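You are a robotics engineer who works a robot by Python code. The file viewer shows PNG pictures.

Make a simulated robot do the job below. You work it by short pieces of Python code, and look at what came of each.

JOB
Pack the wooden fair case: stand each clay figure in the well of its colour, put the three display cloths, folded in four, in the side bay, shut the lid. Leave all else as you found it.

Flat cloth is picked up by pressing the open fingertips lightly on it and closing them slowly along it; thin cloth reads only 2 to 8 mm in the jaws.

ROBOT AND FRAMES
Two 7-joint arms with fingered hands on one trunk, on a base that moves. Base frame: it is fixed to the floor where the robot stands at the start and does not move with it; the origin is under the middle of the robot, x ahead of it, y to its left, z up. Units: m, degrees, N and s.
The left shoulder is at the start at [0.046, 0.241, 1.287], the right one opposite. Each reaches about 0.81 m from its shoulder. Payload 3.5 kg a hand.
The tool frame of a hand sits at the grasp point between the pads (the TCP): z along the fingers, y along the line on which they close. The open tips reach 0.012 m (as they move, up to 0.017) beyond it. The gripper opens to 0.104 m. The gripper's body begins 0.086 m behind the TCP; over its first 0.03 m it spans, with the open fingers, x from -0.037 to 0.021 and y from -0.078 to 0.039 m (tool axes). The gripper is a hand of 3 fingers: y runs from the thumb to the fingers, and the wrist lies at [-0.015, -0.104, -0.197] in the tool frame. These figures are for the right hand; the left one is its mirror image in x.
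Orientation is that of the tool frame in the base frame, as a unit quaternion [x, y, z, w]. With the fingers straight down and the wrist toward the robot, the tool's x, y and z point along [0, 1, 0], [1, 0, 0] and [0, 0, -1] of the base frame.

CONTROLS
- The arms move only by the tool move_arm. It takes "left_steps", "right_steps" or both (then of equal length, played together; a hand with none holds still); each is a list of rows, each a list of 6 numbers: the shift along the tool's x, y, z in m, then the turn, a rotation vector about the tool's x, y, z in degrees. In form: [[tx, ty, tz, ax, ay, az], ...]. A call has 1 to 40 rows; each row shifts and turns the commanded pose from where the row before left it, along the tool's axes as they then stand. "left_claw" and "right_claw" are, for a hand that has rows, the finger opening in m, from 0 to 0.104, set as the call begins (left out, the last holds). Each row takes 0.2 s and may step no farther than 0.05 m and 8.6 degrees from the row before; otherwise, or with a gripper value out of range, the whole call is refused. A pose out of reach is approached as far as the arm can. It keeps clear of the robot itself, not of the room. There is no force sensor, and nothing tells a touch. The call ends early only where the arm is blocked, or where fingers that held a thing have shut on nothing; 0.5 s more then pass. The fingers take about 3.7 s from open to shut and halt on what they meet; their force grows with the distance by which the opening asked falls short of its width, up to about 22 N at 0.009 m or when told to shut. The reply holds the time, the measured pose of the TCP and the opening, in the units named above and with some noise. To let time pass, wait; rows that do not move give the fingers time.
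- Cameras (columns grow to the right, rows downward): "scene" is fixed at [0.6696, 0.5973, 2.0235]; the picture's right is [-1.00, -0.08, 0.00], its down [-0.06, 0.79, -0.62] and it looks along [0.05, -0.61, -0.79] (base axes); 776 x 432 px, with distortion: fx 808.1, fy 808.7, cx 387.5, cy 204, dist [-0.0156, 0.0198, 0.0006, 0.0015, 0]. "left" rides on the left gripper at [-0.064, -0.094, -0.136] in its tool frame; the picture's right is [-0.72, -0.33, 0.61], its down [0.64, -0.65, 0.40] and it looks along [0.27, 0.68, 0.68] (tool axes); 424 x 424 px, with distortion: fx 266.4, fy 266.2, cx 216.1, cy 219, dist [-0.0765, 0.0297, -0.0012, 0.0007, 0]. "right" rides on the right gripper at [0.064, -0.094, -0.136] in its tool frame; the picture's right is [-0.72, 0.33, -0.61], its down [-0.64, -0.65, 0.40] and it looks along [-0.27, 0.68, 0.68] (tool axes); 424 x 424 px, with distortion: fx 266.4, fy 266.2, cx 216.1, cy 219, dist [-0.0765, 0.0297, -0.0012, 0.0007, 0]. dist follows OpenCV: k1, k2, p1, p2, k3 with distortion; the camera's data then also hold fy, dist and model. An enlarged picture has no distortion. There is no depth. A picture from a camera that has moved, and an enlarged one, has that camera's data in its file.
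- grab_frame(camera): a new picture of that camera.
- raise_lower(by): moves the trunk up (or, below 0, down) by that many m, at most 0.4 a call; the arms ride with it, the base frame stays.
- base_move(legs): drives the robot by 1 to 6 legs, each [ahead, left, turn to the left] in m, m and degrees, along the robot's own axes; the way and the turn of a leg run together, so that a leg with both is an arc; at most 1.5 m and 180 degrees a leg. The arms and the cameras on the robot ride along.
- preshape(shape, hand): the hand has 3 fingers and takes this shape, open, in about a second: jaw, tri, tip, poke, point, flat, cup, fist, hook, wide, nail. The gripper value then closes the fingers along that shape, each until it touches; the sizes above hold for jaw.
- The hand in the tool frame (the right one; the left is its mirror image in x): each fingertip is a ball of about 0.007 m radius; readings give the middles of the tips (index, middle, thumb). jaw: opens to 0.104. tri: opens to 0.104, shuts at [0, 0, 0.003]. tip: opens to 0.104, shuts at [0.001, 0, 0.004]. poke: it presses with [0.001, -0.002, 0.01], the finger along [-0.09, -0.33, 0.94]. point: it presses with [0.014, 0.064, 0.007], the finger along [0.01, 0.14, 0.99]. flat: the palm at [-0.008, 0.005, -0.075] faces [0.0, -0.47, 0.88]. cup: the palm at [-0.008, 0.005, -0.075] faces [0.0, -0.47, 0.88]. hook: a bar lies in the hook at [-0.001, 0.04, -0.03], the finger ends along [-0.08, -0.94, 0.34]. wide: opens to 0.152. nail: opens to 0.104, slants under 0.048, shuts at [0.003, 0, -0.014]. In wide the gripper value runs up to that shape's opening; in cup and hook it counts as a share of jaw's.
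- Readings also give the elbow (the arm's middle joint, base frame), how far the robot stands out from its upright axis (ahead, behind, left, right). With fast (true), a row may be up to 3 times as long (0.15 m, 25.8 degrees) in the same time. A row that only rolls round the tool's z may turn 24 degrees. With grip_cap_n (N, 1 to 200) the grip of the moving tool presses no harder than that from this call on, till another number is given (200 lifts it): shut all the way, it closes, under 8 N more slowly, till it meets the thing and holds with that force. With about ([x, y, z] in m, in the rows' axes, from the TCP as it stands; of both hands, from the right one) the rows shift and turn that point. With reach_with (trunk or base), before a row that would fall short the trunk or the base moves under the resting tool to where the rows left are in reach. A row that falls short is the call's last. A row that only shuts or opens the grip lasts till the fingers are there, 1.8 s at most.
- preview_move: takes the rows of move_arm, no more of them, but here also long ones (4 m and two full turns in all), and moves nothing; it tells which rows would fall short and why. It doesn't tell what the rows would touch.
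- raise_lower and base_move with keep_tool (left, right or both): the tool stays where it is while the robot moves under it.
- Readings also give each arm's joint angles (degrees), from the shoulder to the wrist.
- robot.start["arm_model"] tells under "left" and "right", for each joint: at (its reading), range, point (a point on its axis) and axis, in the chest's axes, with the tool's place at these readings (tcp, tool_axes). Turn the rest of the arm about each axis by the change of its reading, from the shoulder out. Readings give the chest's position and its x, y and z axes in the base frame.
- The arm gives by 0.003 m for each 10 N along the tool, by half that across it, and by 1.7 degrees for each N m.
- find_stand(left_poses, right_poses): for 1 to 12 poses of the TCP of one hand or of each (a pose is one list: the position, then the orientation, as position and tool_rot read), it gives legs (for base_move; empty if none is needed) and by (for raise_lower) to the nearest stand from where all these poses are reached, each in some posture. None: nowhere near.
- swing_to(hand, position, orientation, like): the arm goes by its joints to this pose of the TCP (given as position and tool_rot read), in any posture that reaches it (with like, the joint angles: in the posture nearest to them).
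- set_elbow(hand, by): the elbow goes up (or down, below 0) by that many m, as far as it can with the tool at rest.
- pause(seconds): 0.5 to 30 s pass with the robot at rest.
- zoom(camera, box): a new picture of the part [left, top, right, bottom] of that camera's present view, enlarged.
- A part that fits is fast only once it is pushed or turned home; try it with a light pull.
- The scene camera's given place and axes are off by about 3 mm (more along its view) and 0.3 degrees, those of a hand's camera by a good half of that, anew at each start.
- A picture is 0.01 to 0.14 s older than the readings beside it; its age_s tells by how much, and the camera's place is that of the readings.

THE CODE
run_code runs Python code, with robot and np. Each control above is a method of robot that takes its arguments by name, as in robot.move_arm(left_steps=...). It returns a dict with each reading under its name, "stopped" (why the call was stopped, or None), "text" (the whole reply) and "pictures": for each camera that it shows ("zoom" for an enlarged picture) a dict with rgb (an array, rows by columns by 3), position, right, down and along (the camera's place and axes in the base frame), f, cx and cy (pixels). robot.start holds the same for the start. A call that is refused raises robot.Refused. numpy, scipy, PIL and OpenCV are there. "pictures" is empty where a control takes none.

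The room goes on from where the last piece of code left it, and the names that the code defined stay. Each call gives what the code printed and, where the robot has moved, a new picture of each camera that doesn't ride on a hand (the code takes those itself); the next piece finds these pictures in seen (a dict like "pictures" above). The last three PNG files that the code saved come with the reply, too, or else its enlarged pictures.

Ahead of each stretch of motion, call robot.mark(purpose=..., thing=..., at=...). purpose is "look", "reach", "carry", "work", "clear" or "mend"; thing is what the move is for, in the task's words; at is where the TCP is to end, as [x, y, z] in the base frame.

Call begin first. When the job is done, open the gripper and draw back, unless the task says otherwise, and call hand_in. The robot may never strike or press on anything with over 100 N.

Request:
begin()

```text
The code runs in /workdir/runs/start0.
time: 0.0
left_position: [0.5748, 0.1315, 1.1464]
left_tool_rot: [0.707, 0.707, 0.0, 0.0]
left_gripper_width: 0.1036
left_shape: jaw
left_fingertips: [[-0.0054, 0.0583, 0.0032], [0.0113, 0.0593, 0.0043], [-0.0002, -0.0579, 0.0012]]
left_joint angles: [97.5, 32.1, -84.1, 93.7, 60.8, -79.9, 62.8]
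left_elbow: [0.316, 0.377, 1.306]
right_position: [0.4193, -0.3136, 1.1014]
right_tool_rot: [0.707, 0.707, 0.0, 0.0]
right_gripper_width: 0.1036
right_shape: jaw
right_fingertips: [[0.0065, 0.0577, 0.0032], [-0.0106, 0.0598, 0.0042], [-0.0002, -0.0597, 0.0018]]
right_joint angles: [39.2, 70.4, -25.2, 133.3, -122.8, 85.1, -131.2]
right_elbow: [0.132, -0.521, 1.21]
trunk travel left (down, up): [-0.382, 0.372]
robot x, y, heading: [-0.0011, 0.0033, 0.0]
stands out: [0.65, 0.24, 0.44, 0.6]
chest position: [0.0256, -0.0, 1.2881]
chest axes: [[0.9975, 0.0, -0.0712], [0.0, 1.0, 0.0], [0.0712, 0.0, 0.9975]]
at 0 s; pictures: scene
```

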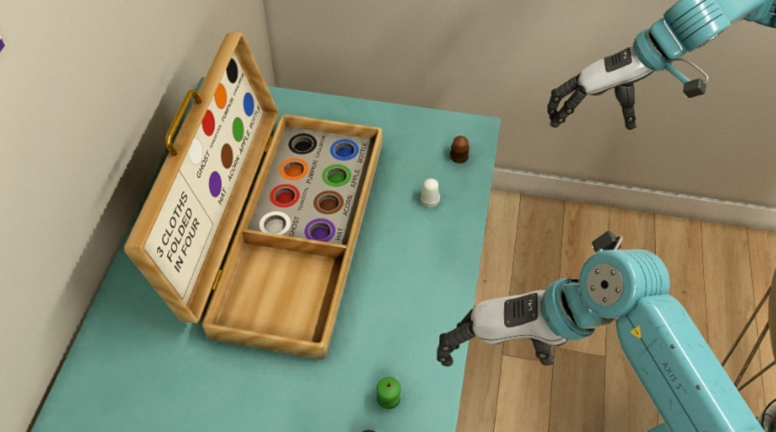

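```python
from PIL import Image
import json
def save(p,name,scale=1):
    im=Image.fromarray(p['rgb'])
    if scale!=1: im=im.resize((int(im.width*scale),int(im.height*scale)),Image.LANCZOS)
    im.save(name)
print(robot.start.keys())
print({k:v for k,v in robot.start.items() if k not in('pictures','text')})
P0={}
for c in ['scene','left','right']:
    r=robot.grab_frame(camera=c); p=r['pictures'][c]; P0[c]=p
    print({k:v for k,v in p.items() if k!='rgb'})
    save(p,c+'.png',2)
```

```text
dict_keys(['stopped', 'text', 'time', 'left_position', 'left_tool_rot', 'left_gripper_width', 'left_shape', 'left_fingertips', 'left_joint angles', 'left_elbow', 'right_position', 'right_tool_rot', 'right_gripper_width', 'right_shape', 'right_fingertips', 'right_joint angles', 'right_elbow', 'trunk travel left (down, up)', 'robot x, y, heading', 'stands out', 'chest position', 'chest axes', 'pictures', 'arm_model'])
{'stopped': None, 'time': 0.0, 'left_position': [0.5748, 0.1315, 1.1464], 'left_tool_rot': [0.707, 0.707, 0.0, 0.0], 'left_gripper_width': 0.1036, 'left_shape': 'jaw', 'left_fingertips': [[-0.0054, 0.0583, 0.0032], [0.0113, 0.0593, 0.0043], [-0.0002, -0.0579, 0.0012]], 'left_joint angles': [97.5, 32.1, -84.1, 93.7, 60.8, -79.9, 62.8], 'left_elbow': [0.316, 0.377, 1.306], 'right_position': [0.4193, -0.3136, 1.1014], 'right_tool_rot': [0.707, 0.707, 0.0, 0.0], 'right_gripper_width': 0.1036, 'right_shape': 'jaw', 'right_fingertips': [[0.0065, 0.0577, 0.0032], [-0.0106, 0.0598, 0.0042], [-0.0002, -0.0597, 0.0018]], 'right_joint angles': [39.2, 70.4, -25.2, 133.3, -122.8, 85.1, -131.2], 'right_elbow': [0.132, -0.521, 1.21], 'trunk travel left (down, up)': [-0.382, 0.372], 'robot x, y, heading': [-0.0011, 0.0033, 0.0], 'stands out': [0.65, 0.24, 0.44, 0.6], 'chest position':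 [0.0256, -0.0, 1.2881], 'chest axes': [[0.9975, 0.0, -0.0712], [0.0, 1.0, 0.0], [0.0712, 0.0, 0.9975]], 'arm_model': {'left': {'at': [97.5, 32.11, -84.12, 93.71, 60.78, -79.86, 62.82], 'range': [[-66.0, 170.0], [-23.0, 147.0], [-147.0, 147.0], [2.0, 144.0], [-164.0, 164.0], [-115.0, 115.0], [-172.0, 172.0]], 'point': [[0.02, 0.1735, 0.0], [0.02, 0.2405, 0.0], [0.096, 0.2886, 0.01], [0.288, 0.3766, 0.0382], [0.3536, 0.3123, 0.0562], [0.4398, 0.1466, 0.0871], [0.4759, 0.1466, 0.0456]], 'axis': [[0.0, -1.0, 0.0], [-0.1305, 0.0, 0.9915], [-0.8398, -0.5316, -0.1105], [0.1838, -0.0868, -0.9791], [-0.4554, 0.8752, -0.1631], [-0.6706, -0.4577, -0.5838], [-0.6566, 0.0, 0.7542]], 'slides': [False, False, False, False, False, False, False], 'tcp': [0.5579, 0.1315, -0.1023], 'tool_axes': [[-0.0007, 1.0, -0.0007], [0.9975, 0.0008, 0.0705], [0.0705, -0.0006, -0.9975]]}, 'right': {'at': [39.17, 70.44, -25.24, 133.28, -122.79, 85.11, -131.2], 'range': [[-66.0, 170.0], [-23.0, 147.0], [-147.0, 147.0], [2.0, 144.0], [-164.0, 164.0], [-115.0, 115.0], [-172.0, 172.0]], 'point': [[0.02, -0.1735, 0.0], [0.02, -0.2405, 0.0], [0.0391, -0.3258, -0.0235], [0.1112, -0.5206, -0.0708], [0.1835, -0.4707, -0.0384], [0.2877, -0.3288, 0.0311], [0.3238, -0.3287, -0.0103]], 'axis': [[0.0, -1.0, 0.0], [-0.7752, 0.0, -0.6317], [0.2114, -0.9423, -0.2595], [-0.2079, -0.3028, 0.9301], [0.5503, 0.7499, 0.3671], [-0.5672, 0.6584, -0.4947], [0.6574, 0.0001, -0.7536]], 'slides': [False, False, False, False, False, False, False], 'tcp': [0.4059, -0.3136, -0.1582], 'tool_axes': [[-0.0003, 1.0, -0.0001], [0.9974, 0.0003, 0.0715], [0.0715, -0.0001, -0.9974]]}}}
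{'position': array([0.6696, 0.5973, 2.0235]), 'right': array([-0.9967, -0.0807,  0.    ]), 'down': array([-0.0636,  0.7851, -0.6161]), 'along': array([ 0.0497, -0.6141, -0.7877]), 'f': 808.1, 'cx': 387.5, 'cy': 204.0, 'fy': 808.7, 'dist': array([-0.0156,  0.0198,  0.0006,  0.0015,  0.    ]), 'model': 'radial', 'age_s': 0.114}
{'position': array([0.4804, 0.0677, 1.2836]), 'right': array([-0.3272, -0.7203, -0.6116]), 'down': array([-0.6536,  0.64  , -0.4041]), 'along': array([ 0.6825,  0.2676, -0.6802]), 'f': 266.4, 'cx': 216.1, 'cy': 219.0, 'fy': 266.2, 'dist': array([-0.0765,  0.0297, -0.0012,  0.0007,  0.    ]), 'model': 'radial', 'age_s': 0.037}
{'position': array([ 0.3241, -0.2492,  1.237 ]), 'right': array([ 0.3264, -0.7188,  0.6139]), 'down': array([-0.6534, -0.6409, -0.403 ]), 'along': array([ 0.6831, -0.2695, -0.6788]), 'f': 266.4, 'cx': 216.1, 'cy': 219.0, 'fy': 266.2, 'dist': array([-0.0765,  0.0297, -0.0012,  0.0007,  0.    ]), 'model': 'radial', 'age_s': 0.018}
at 0 s; pictures: scene.png, left.png, right.png
```

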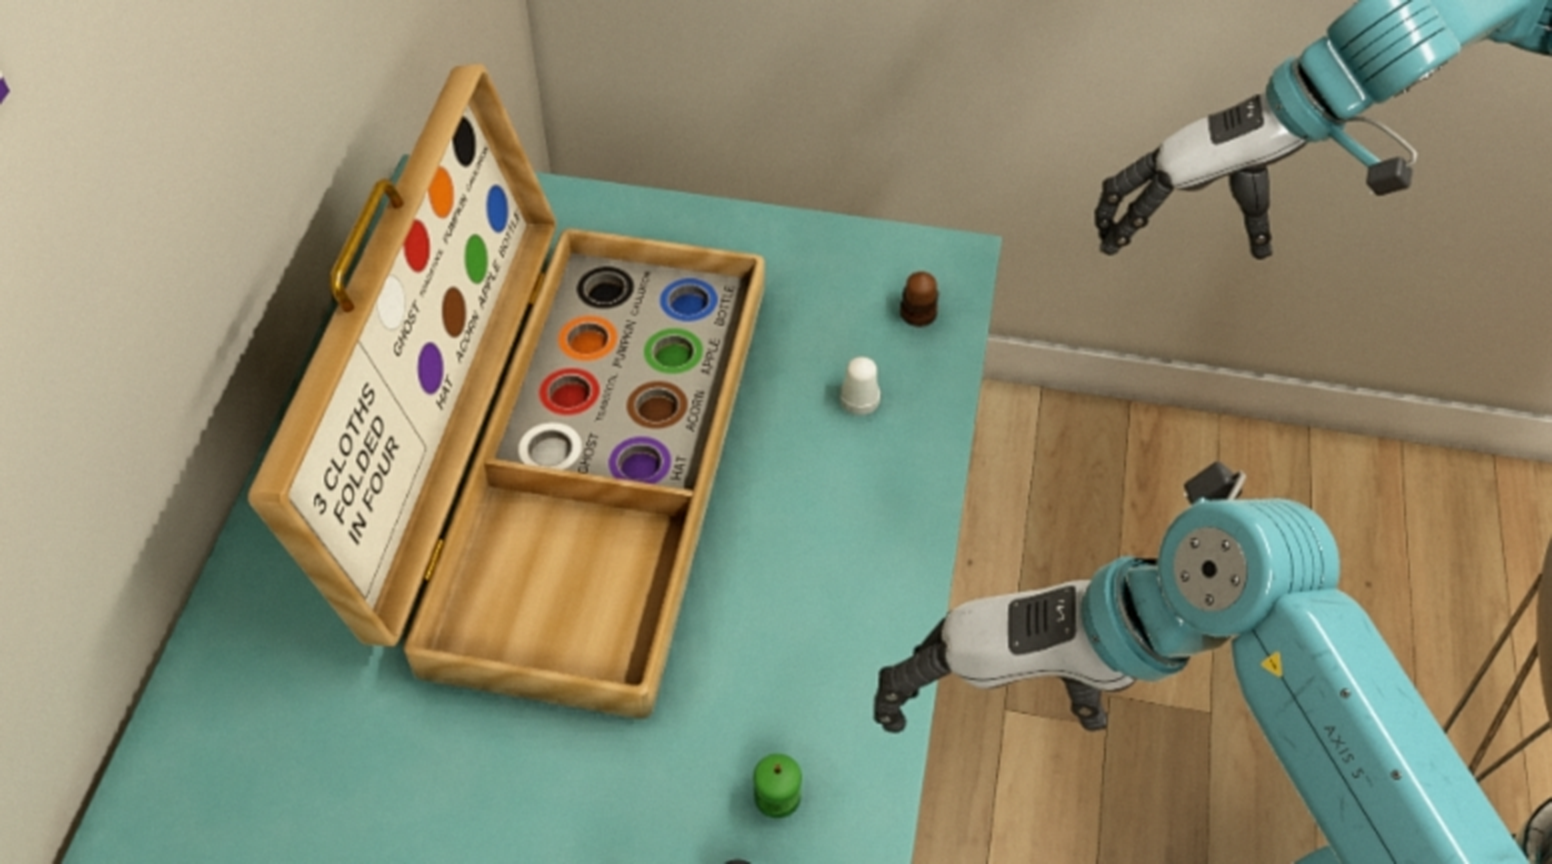

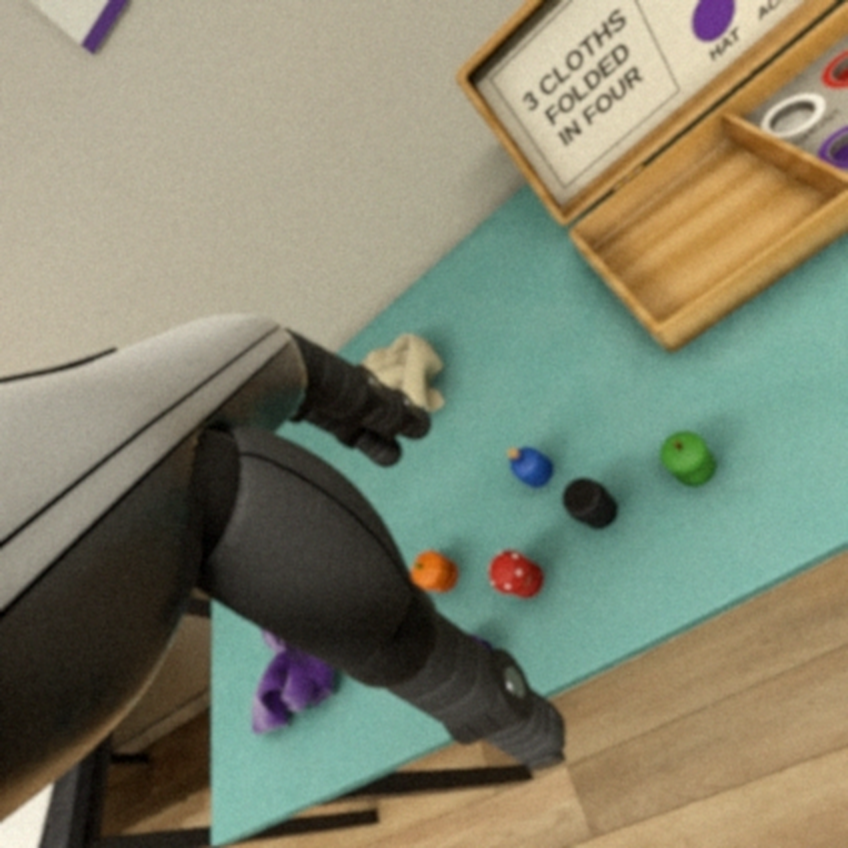

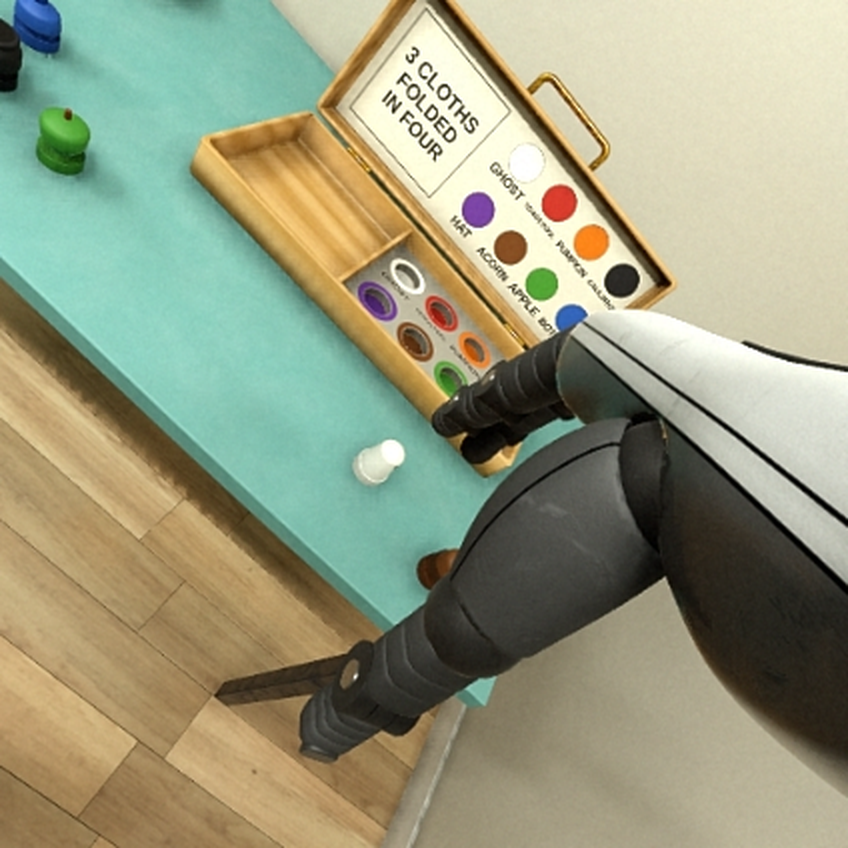

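```python
import cv2
from scipy.spatial.transform import Rotation as Rot
def ray(p,u,v):
    if 'dist' in p and p.get('dist') is not None and np.any(np.array(p['dist'])!=0):
        K=np.array([[p['f'],0,p['cx']],[0,p.get('fy',p['f']),p['cy']],[0,0,1]])
        x,y=cv2.undistortPoints(np.array([[[u,v]]],float),K,np.array(p['dist']))[0,0]
    else:
        x=(u-p['cx'])/p['f']; y=(v-p['cy'])/p.get('fy',p['f'])
    d=np.array(p['along'])+x*np.array(p['right'])+y*np.array(p['down'])
    return np.array(p['position']),d/np.linalg.norm(d)
def onz(p,u,v,z):
    o,d=ray(p,u,v); return o+d*(z-o[2])/d[2]
def proj(p,X):
    X=np.atleast_2d(np.array(X,float))-np.array(p['position'])
    C=np.stack([X@np.array(p['right']),X@np.array(p['down']),X@np.array(p['along'])],1)
    K=np.array([[p['f'],0,p['cx']],[0,p.get('fy',p['f']),p['cy']],[0,0,1]])
    D=np.array(p['dist'],float) if p.get('dist') is not None else np.zeros(5)
    return cv2.projectPoints(C,np.zeros(3),np.zeros(3),K,D)[0][:,0,:]
def tri(obs):
    A=np.zeros((3,3));b=np.zeros(3);R=[]
    for p,u,v in obs:
        o,d=ray(p,u,v);M=np.eye(3)-np.outer(d,d);A+=M;b+=M@o;R.append((o,M))
    X=np.linalg.solve(A,b)
    return X,[round(float(np.linalg.norm(M@(X-o))),4) for o,M in R]
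def zoom(c,box,name=None,scale=1):
    r=robot.zoom(camera=c,box=box); p=r['pictures']['zoom']
    if name: save(p,name,scale)
    return p
np.set_printoptions(precision=4,suppress=True)
z1=zoom('left',[90,140,380,424],'z1.png')
print({k:v for k,v in z1.items() if k!='rgb'},z1['rgb'].shape)
z2=zoom('scene',[220,100,400,270],'z2.png')
print({k:v for k,v in z2.items() if k!='rgb'},z2['rgb'].shape)
z3=zoom('right',[0,0,130,130],'z3.png')
```

```text
{'position': array([0.4804, 0.0677, 1.2836]), 'right': array([-0.3272, -0.7203, -0.6116]), 'down': array([-0.6536,  0.64  , -0.4041]), 'along': array([ 0.6825,  0.2676, -0.6802]), 'f': 370.8, 'cx': 184.4, 'cy': 118.1, 'age_s': 0.037} (424, 424, 3)
{'position': array([0.6696, 0.5973, 2.0235]), 'right': array([-0.9967, -0.0807,  0.    ]), 'down': array([-0.0636,  0.7851, -0.6161]), 'along': array([ 0.0497, -0.6141, -0.7877]), 'f': 2071.6, 'cx': 587.0, 'cy': 266.9, 'age_s': 0.114} (436, 776, 3)
at 0 s; pictures: z1.png, z2.png, z3.png
```

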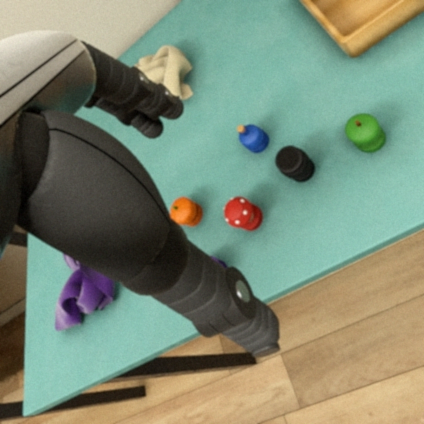

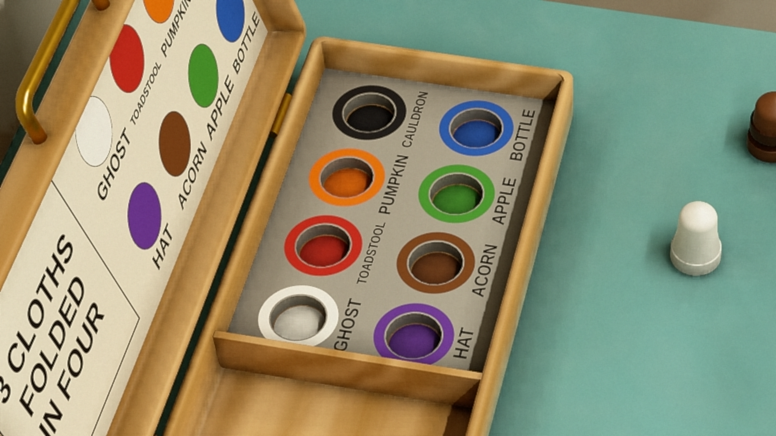

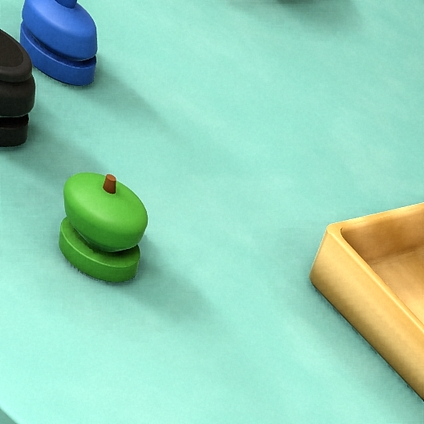

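```python
S,L,R=P0['scene'],P0['left'],P0['right']
h=lambda p,u,v:(p,(u-0.5)/2,(v-0.5)/2)
print('apple stem',tri([h(S,778,769),h(L,679,446),h(R,68,112)]))
print('ghost top',tri([h(S,861,366),h(R,393,451)]))
print('table corner near right',tri([h(S,1001,237),h(R,484,706)]))
print('case near-left top',tri([h(S,655,690),h(L,668,325),h(R,204,138)]))
print('case near-left bottom',tri([h(S,650,715),h(L,672,350),h(R,191,172)]))
print('case far-left top',tri([h(S,407,650),h(L,571,228),h(R,310,112)]))
print('white well',tri([h(S,549,447),h(L,793,116),h(R,407,276)]))
print('purple well',tri([h(S,640,461),h(R,377,301)]))
print('red well',tri([h(S,570,392),h(R,441,313)]))
print('lid top left',tri([h(S,252,497),h(L,459,77)]))
print('handle',tri([h(S,384,185),h(R,607,150)]),tri([h(S,338,278),h(R,546,76)]))
z1=zoom('scene',[330,330,470,432],'z1.png')
z2=zoom('scene',[400,110,520,220],'z2.png')
z3=zoom('left',[90,270,200,380],'z3.png',2)
```

```text
apple stem (array([0.7111, 0.0419, 0.8534]), [0.0015, 0.0015, 0.0015])
ghost top (array([ 0.6667, -0.3734,  0.8484]), [0.0022, 0.0022])
table corner near right (array([ 0.5288, -0.6096,  0.7927]), [0.0004, 0.0004])
case near-left top (array([ 0.8174, -0.024 ,  0.8516]), [0.0036, 0.0049, 0.0018])
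case near-left bottom (array([ 0.8249, -0.0221,  0.8024]), [0.0002, 0.0027, 0.0029])
case far-left top (array([ 1.0267, -0.0427,  0.8473]), [0.0012, 0.0049, 0.0049])
white well (array([ 0.95  , -0.2793,  0.8179]), [0.0021, 0.0029, 0.0037])
purple well (array([ 0.8644, -0.269 ,  0.8174]), [0.0023, 0.0023])
red well (array([ 0.9423, -0.345 ,  0.8174]), [0.0017, 0.0017])
lid top left (array([ 1.1115, -0.0535,  1.0424]), [0.0001, 0.0001])
handle (array([ 1.0748, -0.3503,  1.0758]), [0.0009, 0.0009]) (array([ 1.085 , -0.2382,  1.0764]), [0.0047, 0.0047])
at 0 s; pictures: z1.png, z2.png, z3.png
```

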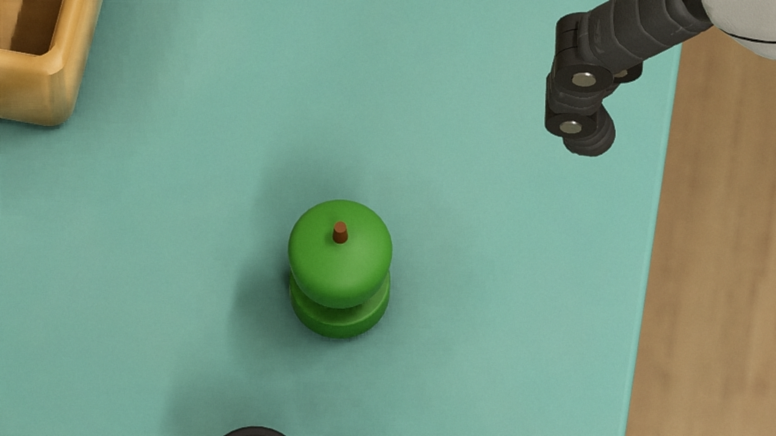

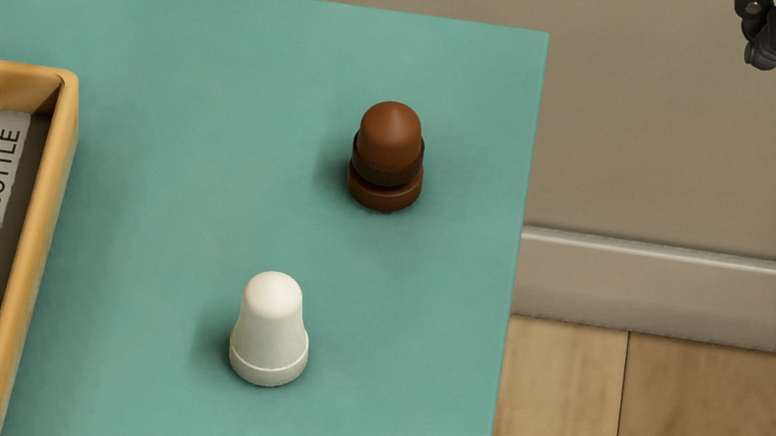

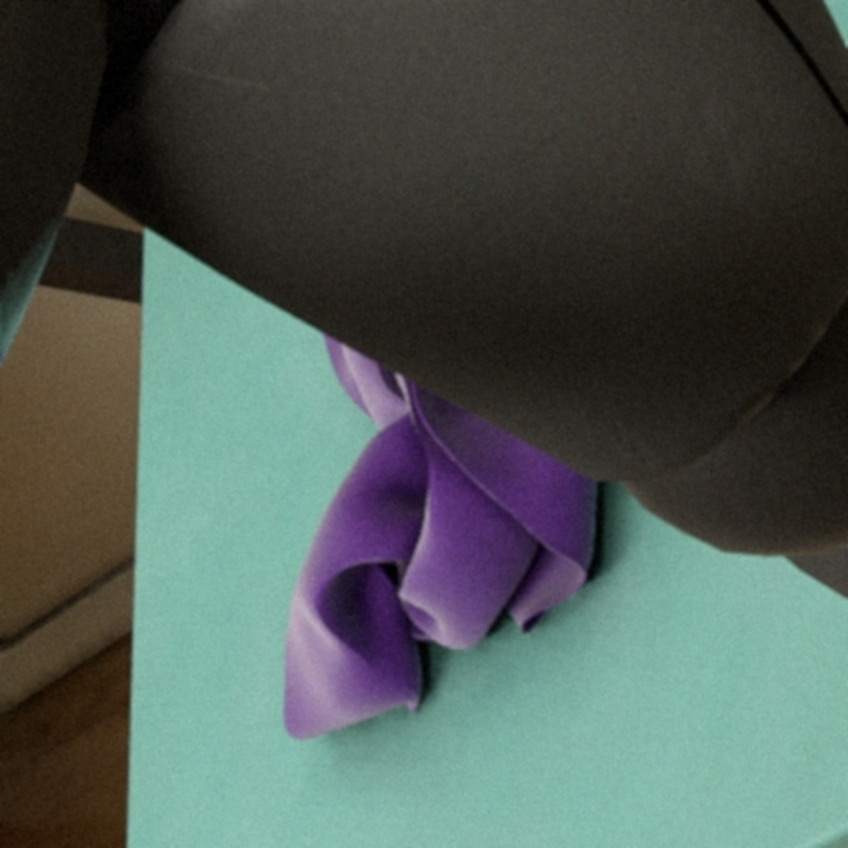

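```python
from PIL import ImageDraw
ZT=0.795
def ortho(p,xr,yr,z=ZT,res=0.001,grid=0.1,name=None):
    # image: up = +x, left=+y
    xs=np.arange(xr[1],xr[0],-res); ys=np.arange(yr[1],yr[0],-res)
    X,Y=np.meshgrid(xs,ys,indexing='ij')
    Pn=np.stack([X,Y,np.full_like(X,z)],-1)-np.array(p['position'])
    cz=Pn@np.array(p['along']); x=(Pn@np.array(p['right']))/cz; y=(Pn@np.array(p['down']))/cz
    r2=x*x+y*y
    bad=(cz<=0.01)|(r2>2.0)
    if p.get('dist') is not None:
        k1,k2,p1,p2,k3=p['dist']; f=1+k1*r2+k2*r2**2+k3*r2**3
        x,y=x*f+2*p1*x*y+p2*(r2+2*x*x), y*f+p1*(r2+2*y*y)+2*p2*x*y
    u=(p['f']*x+p['cx']).astype(np.float32); v=(p.get('fy',p['f'])*y+p['cy']).astype(np.float32)
    u[bad]=-10
    im=cv2.remap(p['rgb'],u,v,cv2.INTER_CUBIC)
    if name:
        I=Image.fromarray(im); d=ImageDraw.Draw(I,'RGBA')
        if grid:
            for gx in np.arange(np.ceil(xr[0]/grid)*grid,xr[1],grid):
                r=(xr[1]-gx)/res; d.line([(0,r),(I.width,r)],fill=(255,255,0,90)); d.text((2,r+1),'%.2f'%gx,fill=(255,0,0))
            for gy in np.arange(np.ceil(yr[0]/grid)*grid,yr[1],grid):
                c=(yr[1]-gy)/res; d.line([(c,0),(c,I.height)],fill=(255,255,0,90)); d.text((c+2,2),'%.2f'%gy,fill=(255,0,0))
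        I.save(name)
    return im
ortho(S,(0.4,1.3),(-0.8,0.9),res=0.0013,name='o1.png');ortho(L,(0.4,1.3),(-0.8,0.9),res=0.0013,name='o2.png');ortho(R,(0.4,1.3),(-0.8,0.9),res=0.0013,name='o3.png');
```

```text
at 0 s; pictures: o1.png, o2.png, o3.png
```

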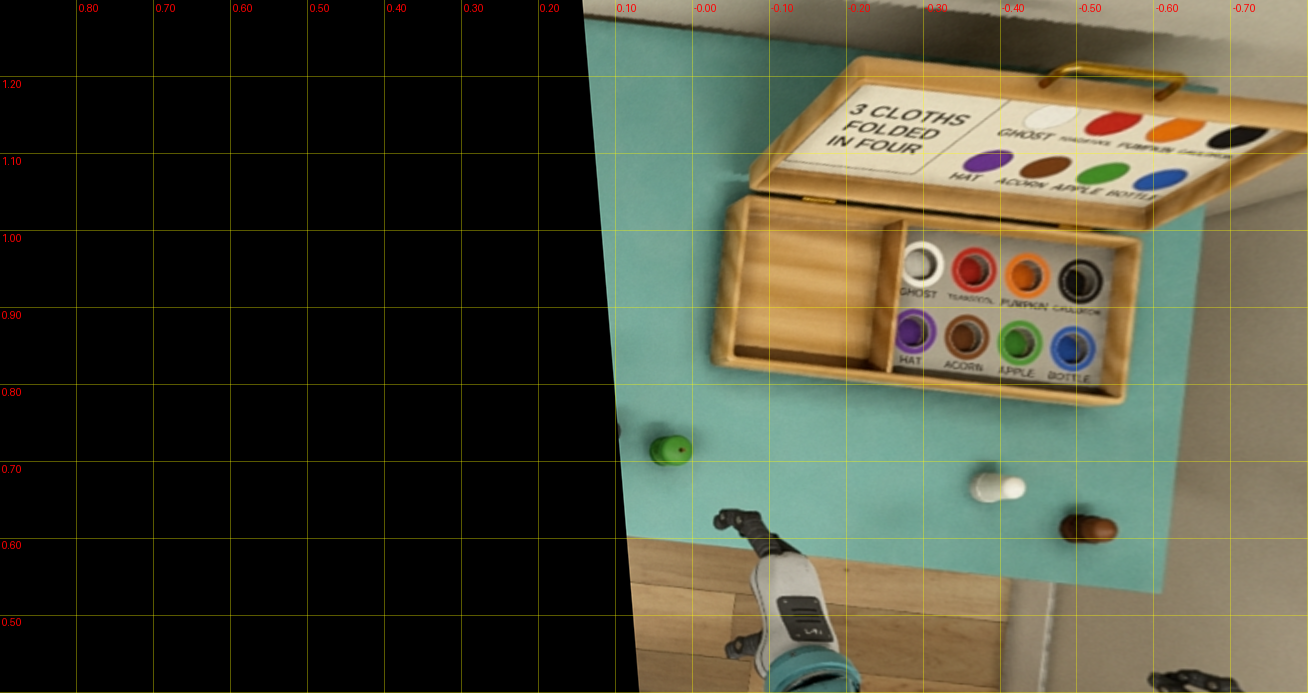

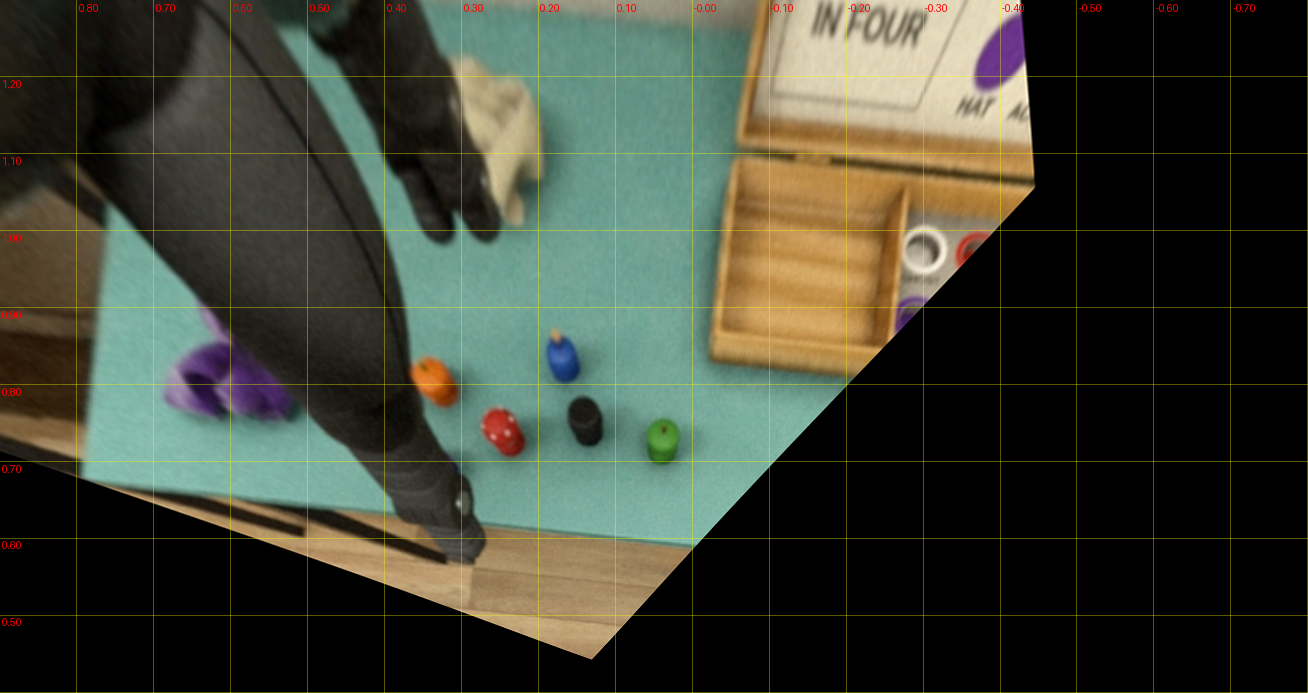

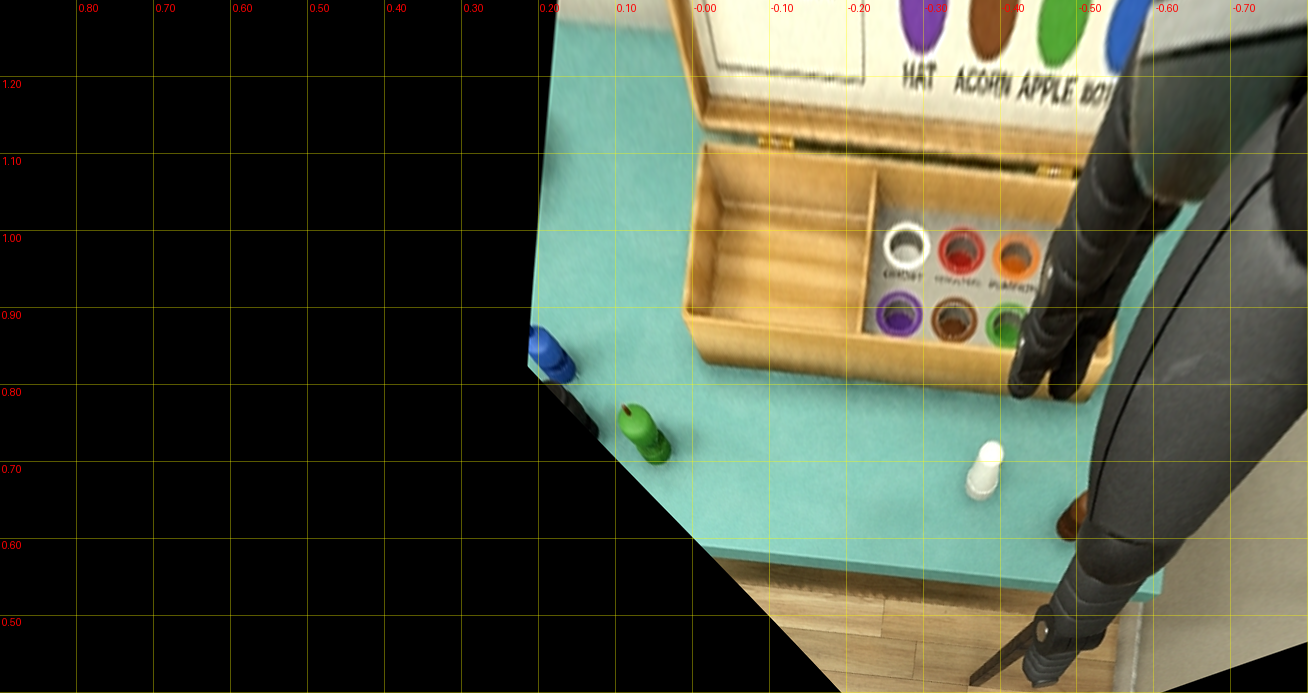

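```python
print('baseboard',onz(S,495,190,0),onz(S,770,255,0))
print('stool leg',onz(S,722,365,0),onz(S,735,392,0),onz(S,740,400,0))
print('table leg foot',onz(R,108,349,0))
print('black legs',onz(L,266,386,0),onz(L,189,409,0),onz(L,75,380,0))
z1=zoom('scene',[640,230,776,432],'z1.png')
z2=zoom('left',[0,270,300,424],'z2.png',2)
q0=[0.7071,0.7071,0,0]
for nm,l,r in [('R wells',None,[[0.95,-0.28,0.84],[0.93,-0.48,0.84],[0.61,-0.495,0.83]]),
  ('R wells+apple',None,[[0.95,-0.28,0.84],[0.93,-0.48,0.84],[0.61,-0.495,0.83],[0.71,0.04,0.83],[0.82,0.165,0.83]]),
  ('L all',[[0.95,-0.28,0.84],[0.8,0.33,0.83]],None),
  ('L far',[[1.15,0.25,0.80]],None)]:
    kw={}
    if l: kw['left_poses']=[p+q0 for p in l]
    if r: kw['right_poses']=[p+q0 for p in r]
    try: print(nm,robot.find_stand(**kw)['text'])
    except Exception as e: print(nm,e)
```

```text
baseboard [ 0.4567 -1.0653  0.    ] [-0.3739 -0.8786  0.    ]
stool leg [-0.1652 -0.4944  0.    ] [-0.1863 -0.416   0.    ] [-0.1954 -0.3937  0.    ]
table leg foot [ 0.5605 -0.566   0.    ]
black legs [0.7182 0.7255 0.    ] [0.8074 1.2154 0.    ] [1.4486 2.3681 0.    ]
R wells legs: [[0.375, -0.075, 0.0]]
by: -0.1
R wells+apple legs: [[0.3, 0.0, 0.0], [0.0, 0.0, 15.0]]
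by: -0.2
L all legs: [[0.375, -0.225, 0.0]]
by: -0.2
L far legs: [[0.525, 0.075, 0.0], [0.0, 0.0, -15.0]]
by: -0.1
at 0 s; pictures: scene, z1.png, z2.png
```

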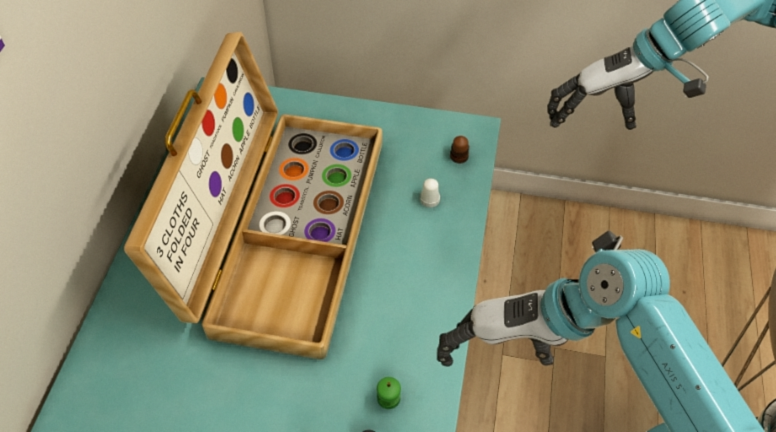

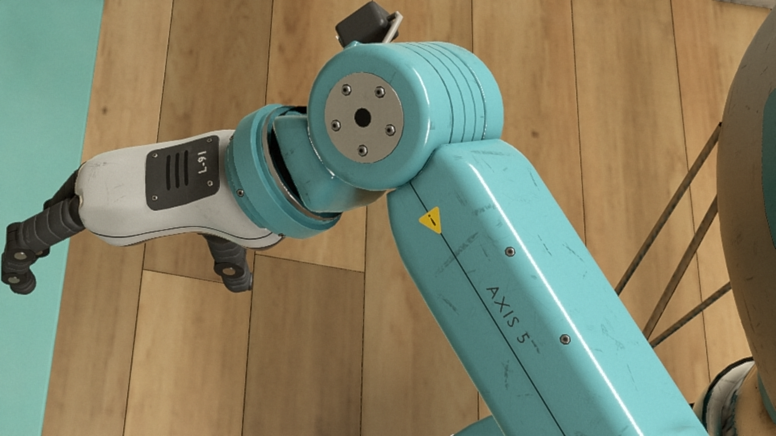

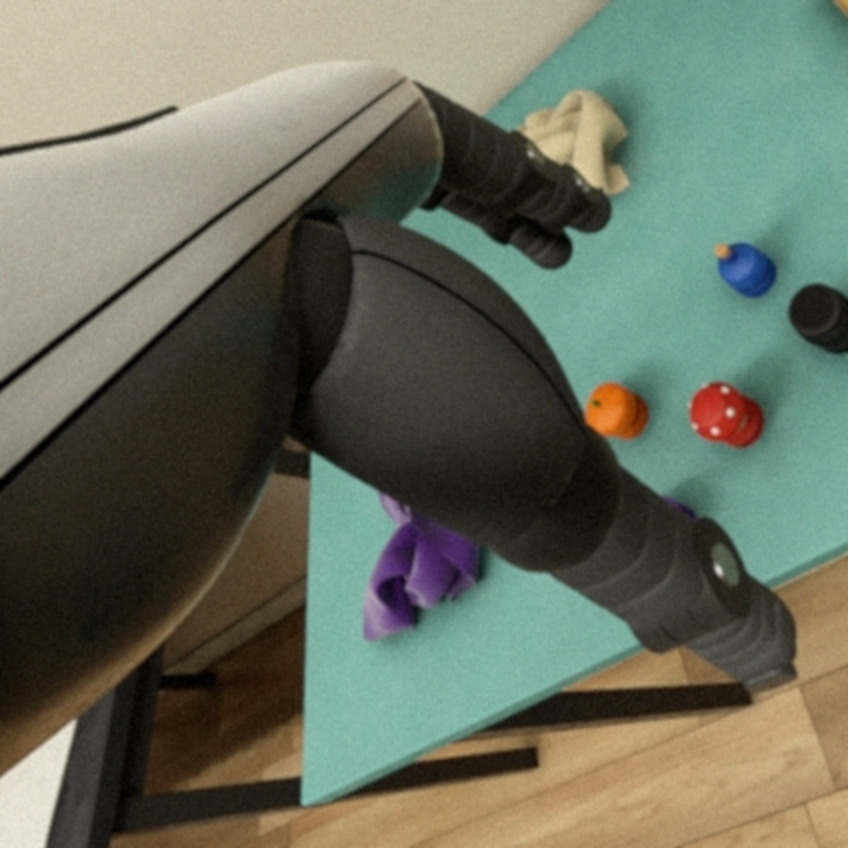

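```python
zw=zoom('scene',[245,120,375,250]); print(zw['f'])
zw1=zoom('scene',[250,125,380,190]); zw2=zoom('scene',[240,180,370,250]); print(zw1['f'],zw2['f'])
ortho(zw1,(0.78,1.02),(-0.54,-0.34),z=0.8175,res=0.00025,grid=0.02,name='o1.png')
ortho(zw2,(0.78,1.02),(-0.40,-0.20),z=0.8175,res=0.00025,grid=0.02,name='o2.png')
zr=zoom('right',[160,105,260,205]); 
ortho(zr,(0.78,1.02),(-0.44,-0.20),z=0.8175,res=0.00025,grid=0.02,name='o3.png');
```

```text
2710.1
4816.3 4816.3
at 0 s; pictures: o1.png, o2.png, o3.png
```

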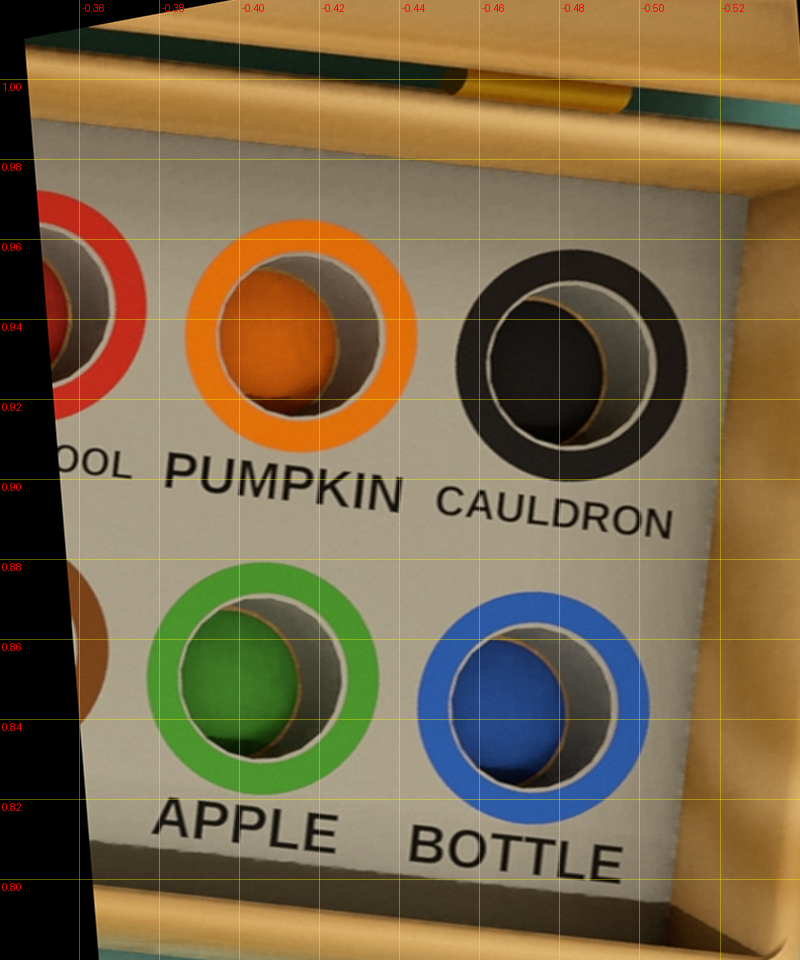

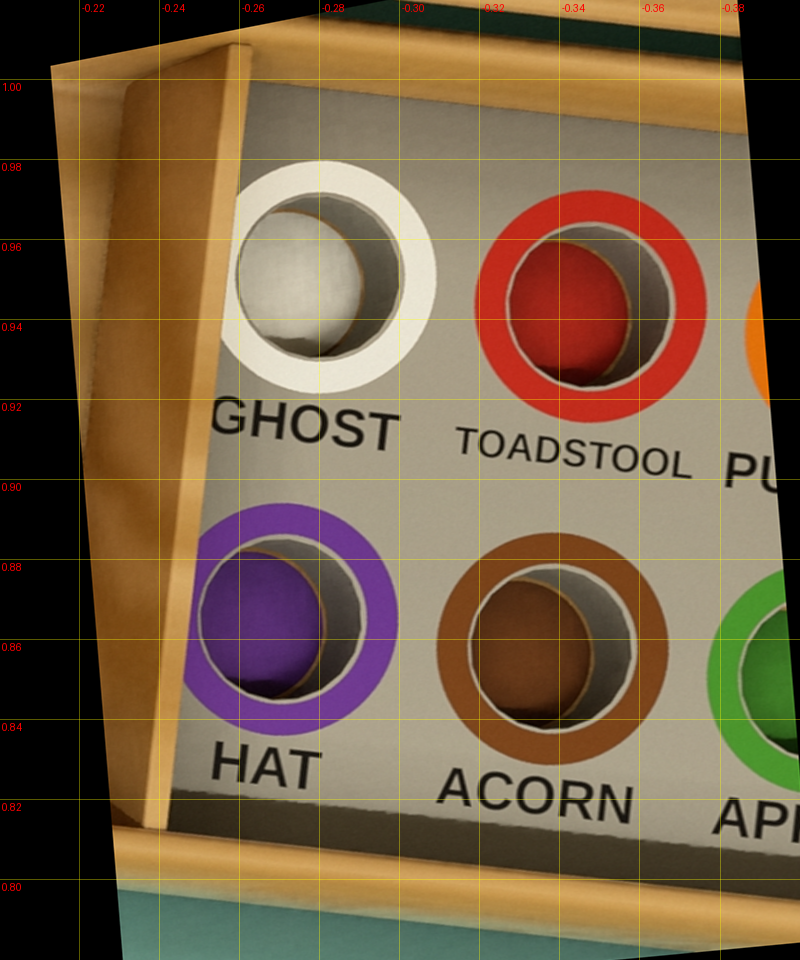

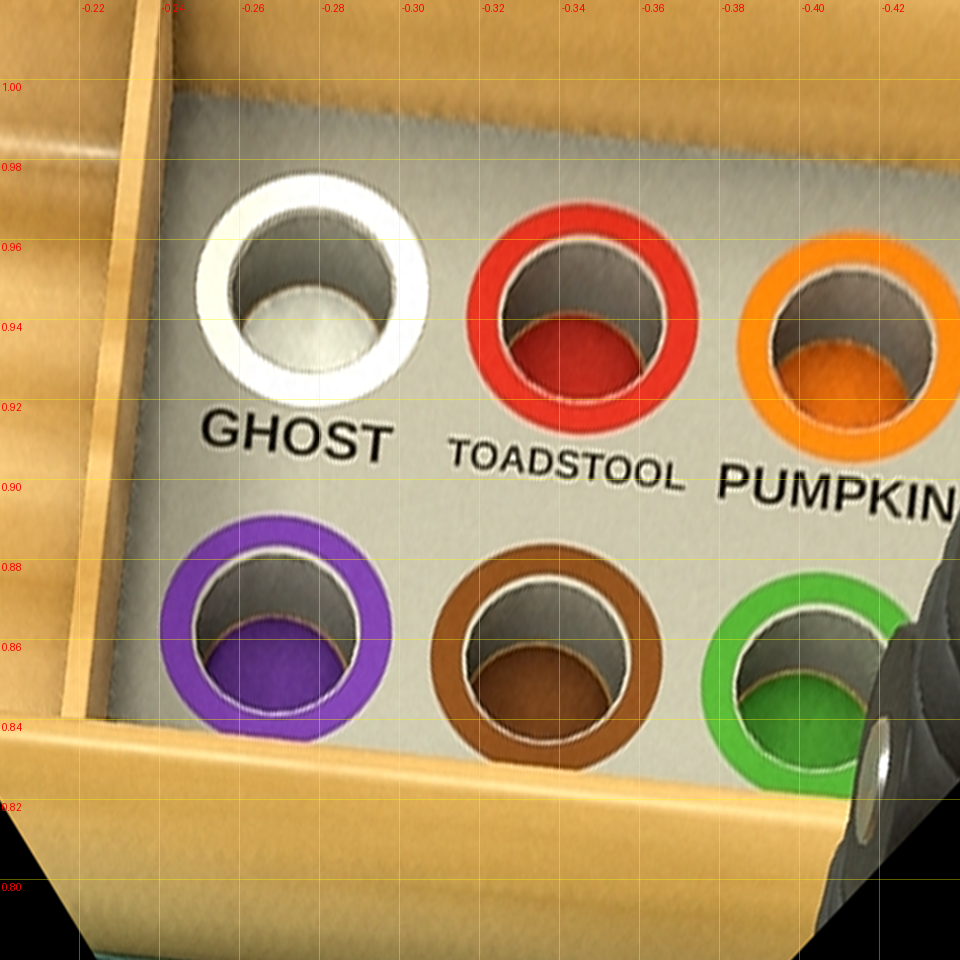

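```python
zg=zoom('scene',[390,135,510,210]); print(zg['f'])
ortho(zg,(0.57,0.71),(-0.57,-0.33),z=0.797,res=0.00025,grid=0.02,name='o1.png')
za=zoom('scene',[330,360,450,432]);
ortho(za,(0.66,0.78),(-0.04,0.10),z=0.797,res=0.00025,grid=0.02,name='o2.png')
zl=zoom('left',[190,200,370,340]);
ortho(zl,(0.66,0.9),(0.0,0.4),z=0.797,res=0.0004,grid=0.02,name='o3.png');
```

```text
4703.1
at 0 s; pictures: o1.png, o2.png, o3.png
```

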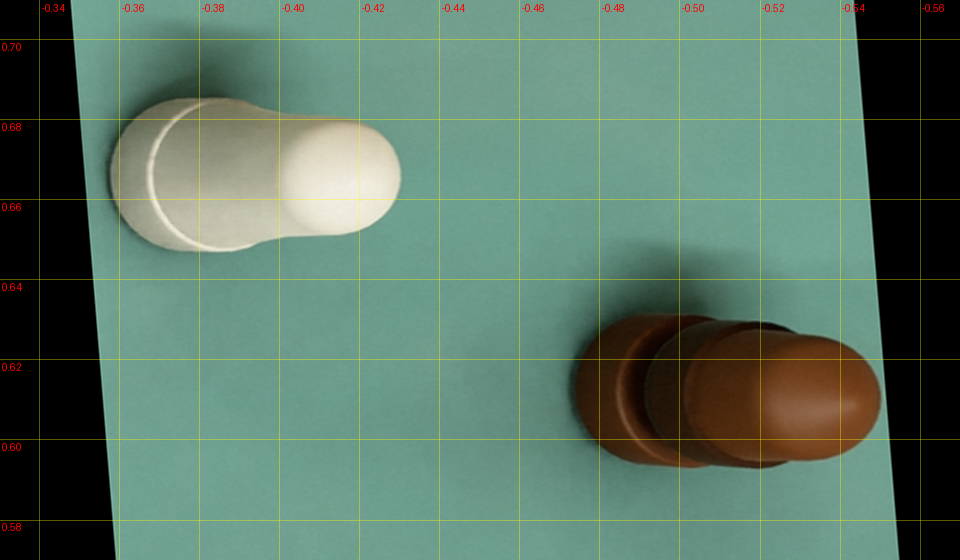

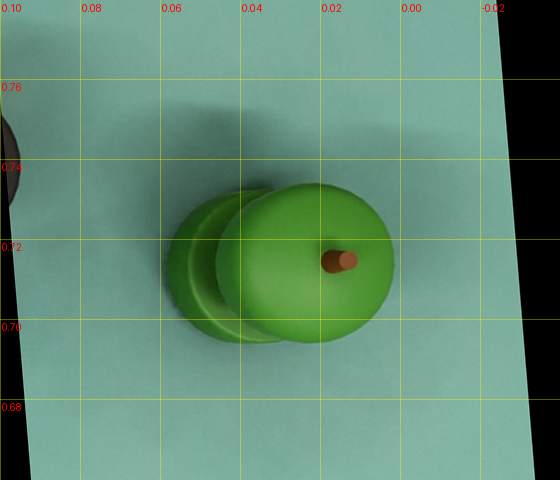

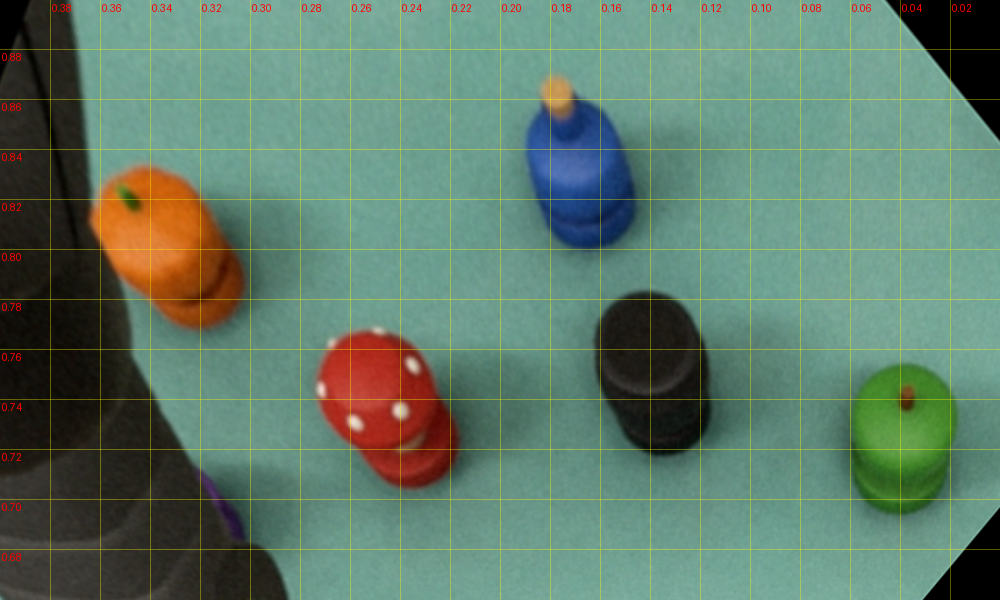

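```python
from scipy.optimize import least_squares
AM=robot.start['arm_model']
def fk_chest(hand,q,allp=False):
    m=AM[hand]; Rm=np.eye(3); t=np.zeros(3); pts=[]
    for i in range(7):
        a=np.array(m['axis'][i]);a=a/np.linalg.norm(a);p=np.array(m['point'][i])
        pts.append(Rm@p+t)
        th=np.radians(q[i]-m['at'][i]);K=np.array([[0,-a[2],a[1]],[a[2],0,-a[0]],[-a[1],a[0],0]])
        Ri=np.eye(3)+np.sin(th)*K+(1-np.cos(th))*K@K
        t=Rm@(p-Ri@p)+t; Rm=Rm@Ri
    T=Rm@np.array(m['tcp'])+t; Rt=Rm@np.array(m['tool_axes']).T
    return (T,Rt,pts) if allp else (T,Rt)
def Rz(d): return Rot.from_euler('z',d,degrees=True).as_matrix()
def Ry(d): return Rot.from_euler('y',d,degrees=True).as_matrix()
def Rx(d): return Rot.from_euler('x',d,degrees=True).as_matrix()
R0=np.array([[0,1,0],[1,0,0],[0,0,-1.]]).T
def ori(yaw=0,pitch=0,roll=0):
    # yaw: heading of tool y; pitch>0: fingers lean forward; roll about the heading
    return Rz(yaw)@Rx(roll)@Ry(-pitch)@R0
def chest_at(x,y,hd,z,cx=0.0256,pit=4.08):
    return np.array([x,y,z])+Rz(hd)@np.array([cx,0,0]), Rz(hd)@Ry(pit)
def ik(hand,ch,P,Rt,q0=None):
    cp,cR=ch; Pc=cR.T@(np.array(P)-cp); Rc=cR.T@Rt
    rg=np.array(AM[hand]['range']); q0=np.array(q0 if q0 is not None else ([50,30,-40,70,60,-30,60] if hand=='left' else [50,30,-40,70,-60,30,-60]),float)
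    q0=np.clip(q0,rg[:,0]+3,rg[:,1]-3)
    def f(q):
        T,Rr=fk_chest(hand,q); return np.r_[(T-Pc)*100,Rot.from_matrix(Rr@Rc.T).as_rotvec()*20,(q-q0)*0.0005]
    s=least_squares(f,q0,bounds=(rg[:,0]+2,rg[:,1]-2),max_nfev=80)
    return s.x,np.linalg.norm(s.fun[:6])/100
FIG={'acorn':(0.612,-0.492),'ghost':(0.666,-0.377),'apple':(0.713,0.039),'cauldron':(0.737,0.135),'bottle':(0.819,0.165),'toadstool':(0.723,0.236),'pumpkin':(0.787,0.321),'hat':(0.69,0.32)}
WELL={'ghost':(0.949,-0.279),'toadstool':(0.9415,-0.347),'pumpkin':(0.9345,-0.4145),'cauldron':(0.927,-0.482),'hat':(0.8635,-0.2695),'acorn':(0.856,-0.337),'apple':(0.849,-0.405),'bottle':(0.8415,-0.4725)}
for st in [(0.32,0.08,10,1.14),(0.34,0.05,5,1.14),(0.33,0.05,10,1.19)]:
    ch=chest_at(*st); print(st)
    for n,yaw in [('acorn',-6),('ghost',-6),('apple',25),('bottle',40),('pumpkin',50),('hat',60)]:
        q,e=ik('right',ch,[*FIG[n],0.828],ori(yaw)); print('  ',n,np.round(q),round(e,4))
    for n in ['ghost','cauldron','hat']:
        q,e=ik('right',ch,[*WELL[n],0.836],ori(-6)); print('  W',n,np.round(q),round(e,4))
```

```text
(0.32, 0.08, 10, 1.14)
   acorn [  39.  124.  -97.  110. -126.   -8. -134.] 0.0
   ghost [  52.  119.  -92.  129. -154.   22. -104.] 0.0
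   apple [  65.   44.  -86.  134. -152.   83. -104.] 0.0
   bottle [ 32.  -9. -25.  96.   6. -88.  -1.] 0.0
   pumpkin [ 48. -18. -44.  68.  13. -74.  11.] 0.0
   hat [ 32. -21. -45.  88.   6. -84.   1.] 0.0
  W ghost [  72.   66.  -80.   84. -124.   50. -135.] 0.0
  W cauldron [  89.   76. -107.   63.  -90.   32. -170.] 0.0178
  W hat [  47.   78.  -57.  108. -133.   56. -124.] 0.0
(0.34, 0.05, 5, 1.14)
   acorn [  51.  124.  -97.  119. -116.    5. -149.] 0.0
   ghost [  62.  113.  -95.  136. -150.   34. -110.] 0.0
   apple [  73.   31.  -95.  130. -150.   84.  -98.] 0.0
   bottle [ 34. -14. -33.  90.   5. -85.   3.] 0.0
   pumpkin [ 65. -21. -72.  55.  35. -62.  28.] 0.0
   hat [ 46. -21. -63.  77.  19. -77.  18.] 0.0
  W ghost [  68.   58.  -72.   87. -130.   57. -132.] 0.0
  W cauldron [  89.   70. -105.   65.  -90.   34. -170.] 0.0037
  W hat [  55.   69.  -63.  111. -137.   63. -121.] 0.0
(0.33, 0.05, 10, 1.19)
   acorn [ -21.  120.  -70.  113.  -72.  -43. -170.] 0.0
   ghost [  80.  115. -121.  130. -162.   32. -107.] 0.0
   apple [  62.   37.  -94.  127. -160.   81.  -99.] 0.0
   bottle [ 27. -13. -25.  89.   0. -78.  -2.] 0.0
   pumpkin [ 50. -21. -52.  54.  15. -62.  16.] 0.0
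   hat [ 35. -19. -54.  76.   9. -73.  10.] 0.0
  W ghost [  67.   63.  -82.   85. -132.   47. -125.] 0.0
  W cauldron [  75.   74.  -98.   63.  -90.   27. -170.] 0.0061
  W hat [  46.   73.  -63.  108. -143.   55. -114.] 0.0
at 0 s; pictures: none, as the robot has not moved
```

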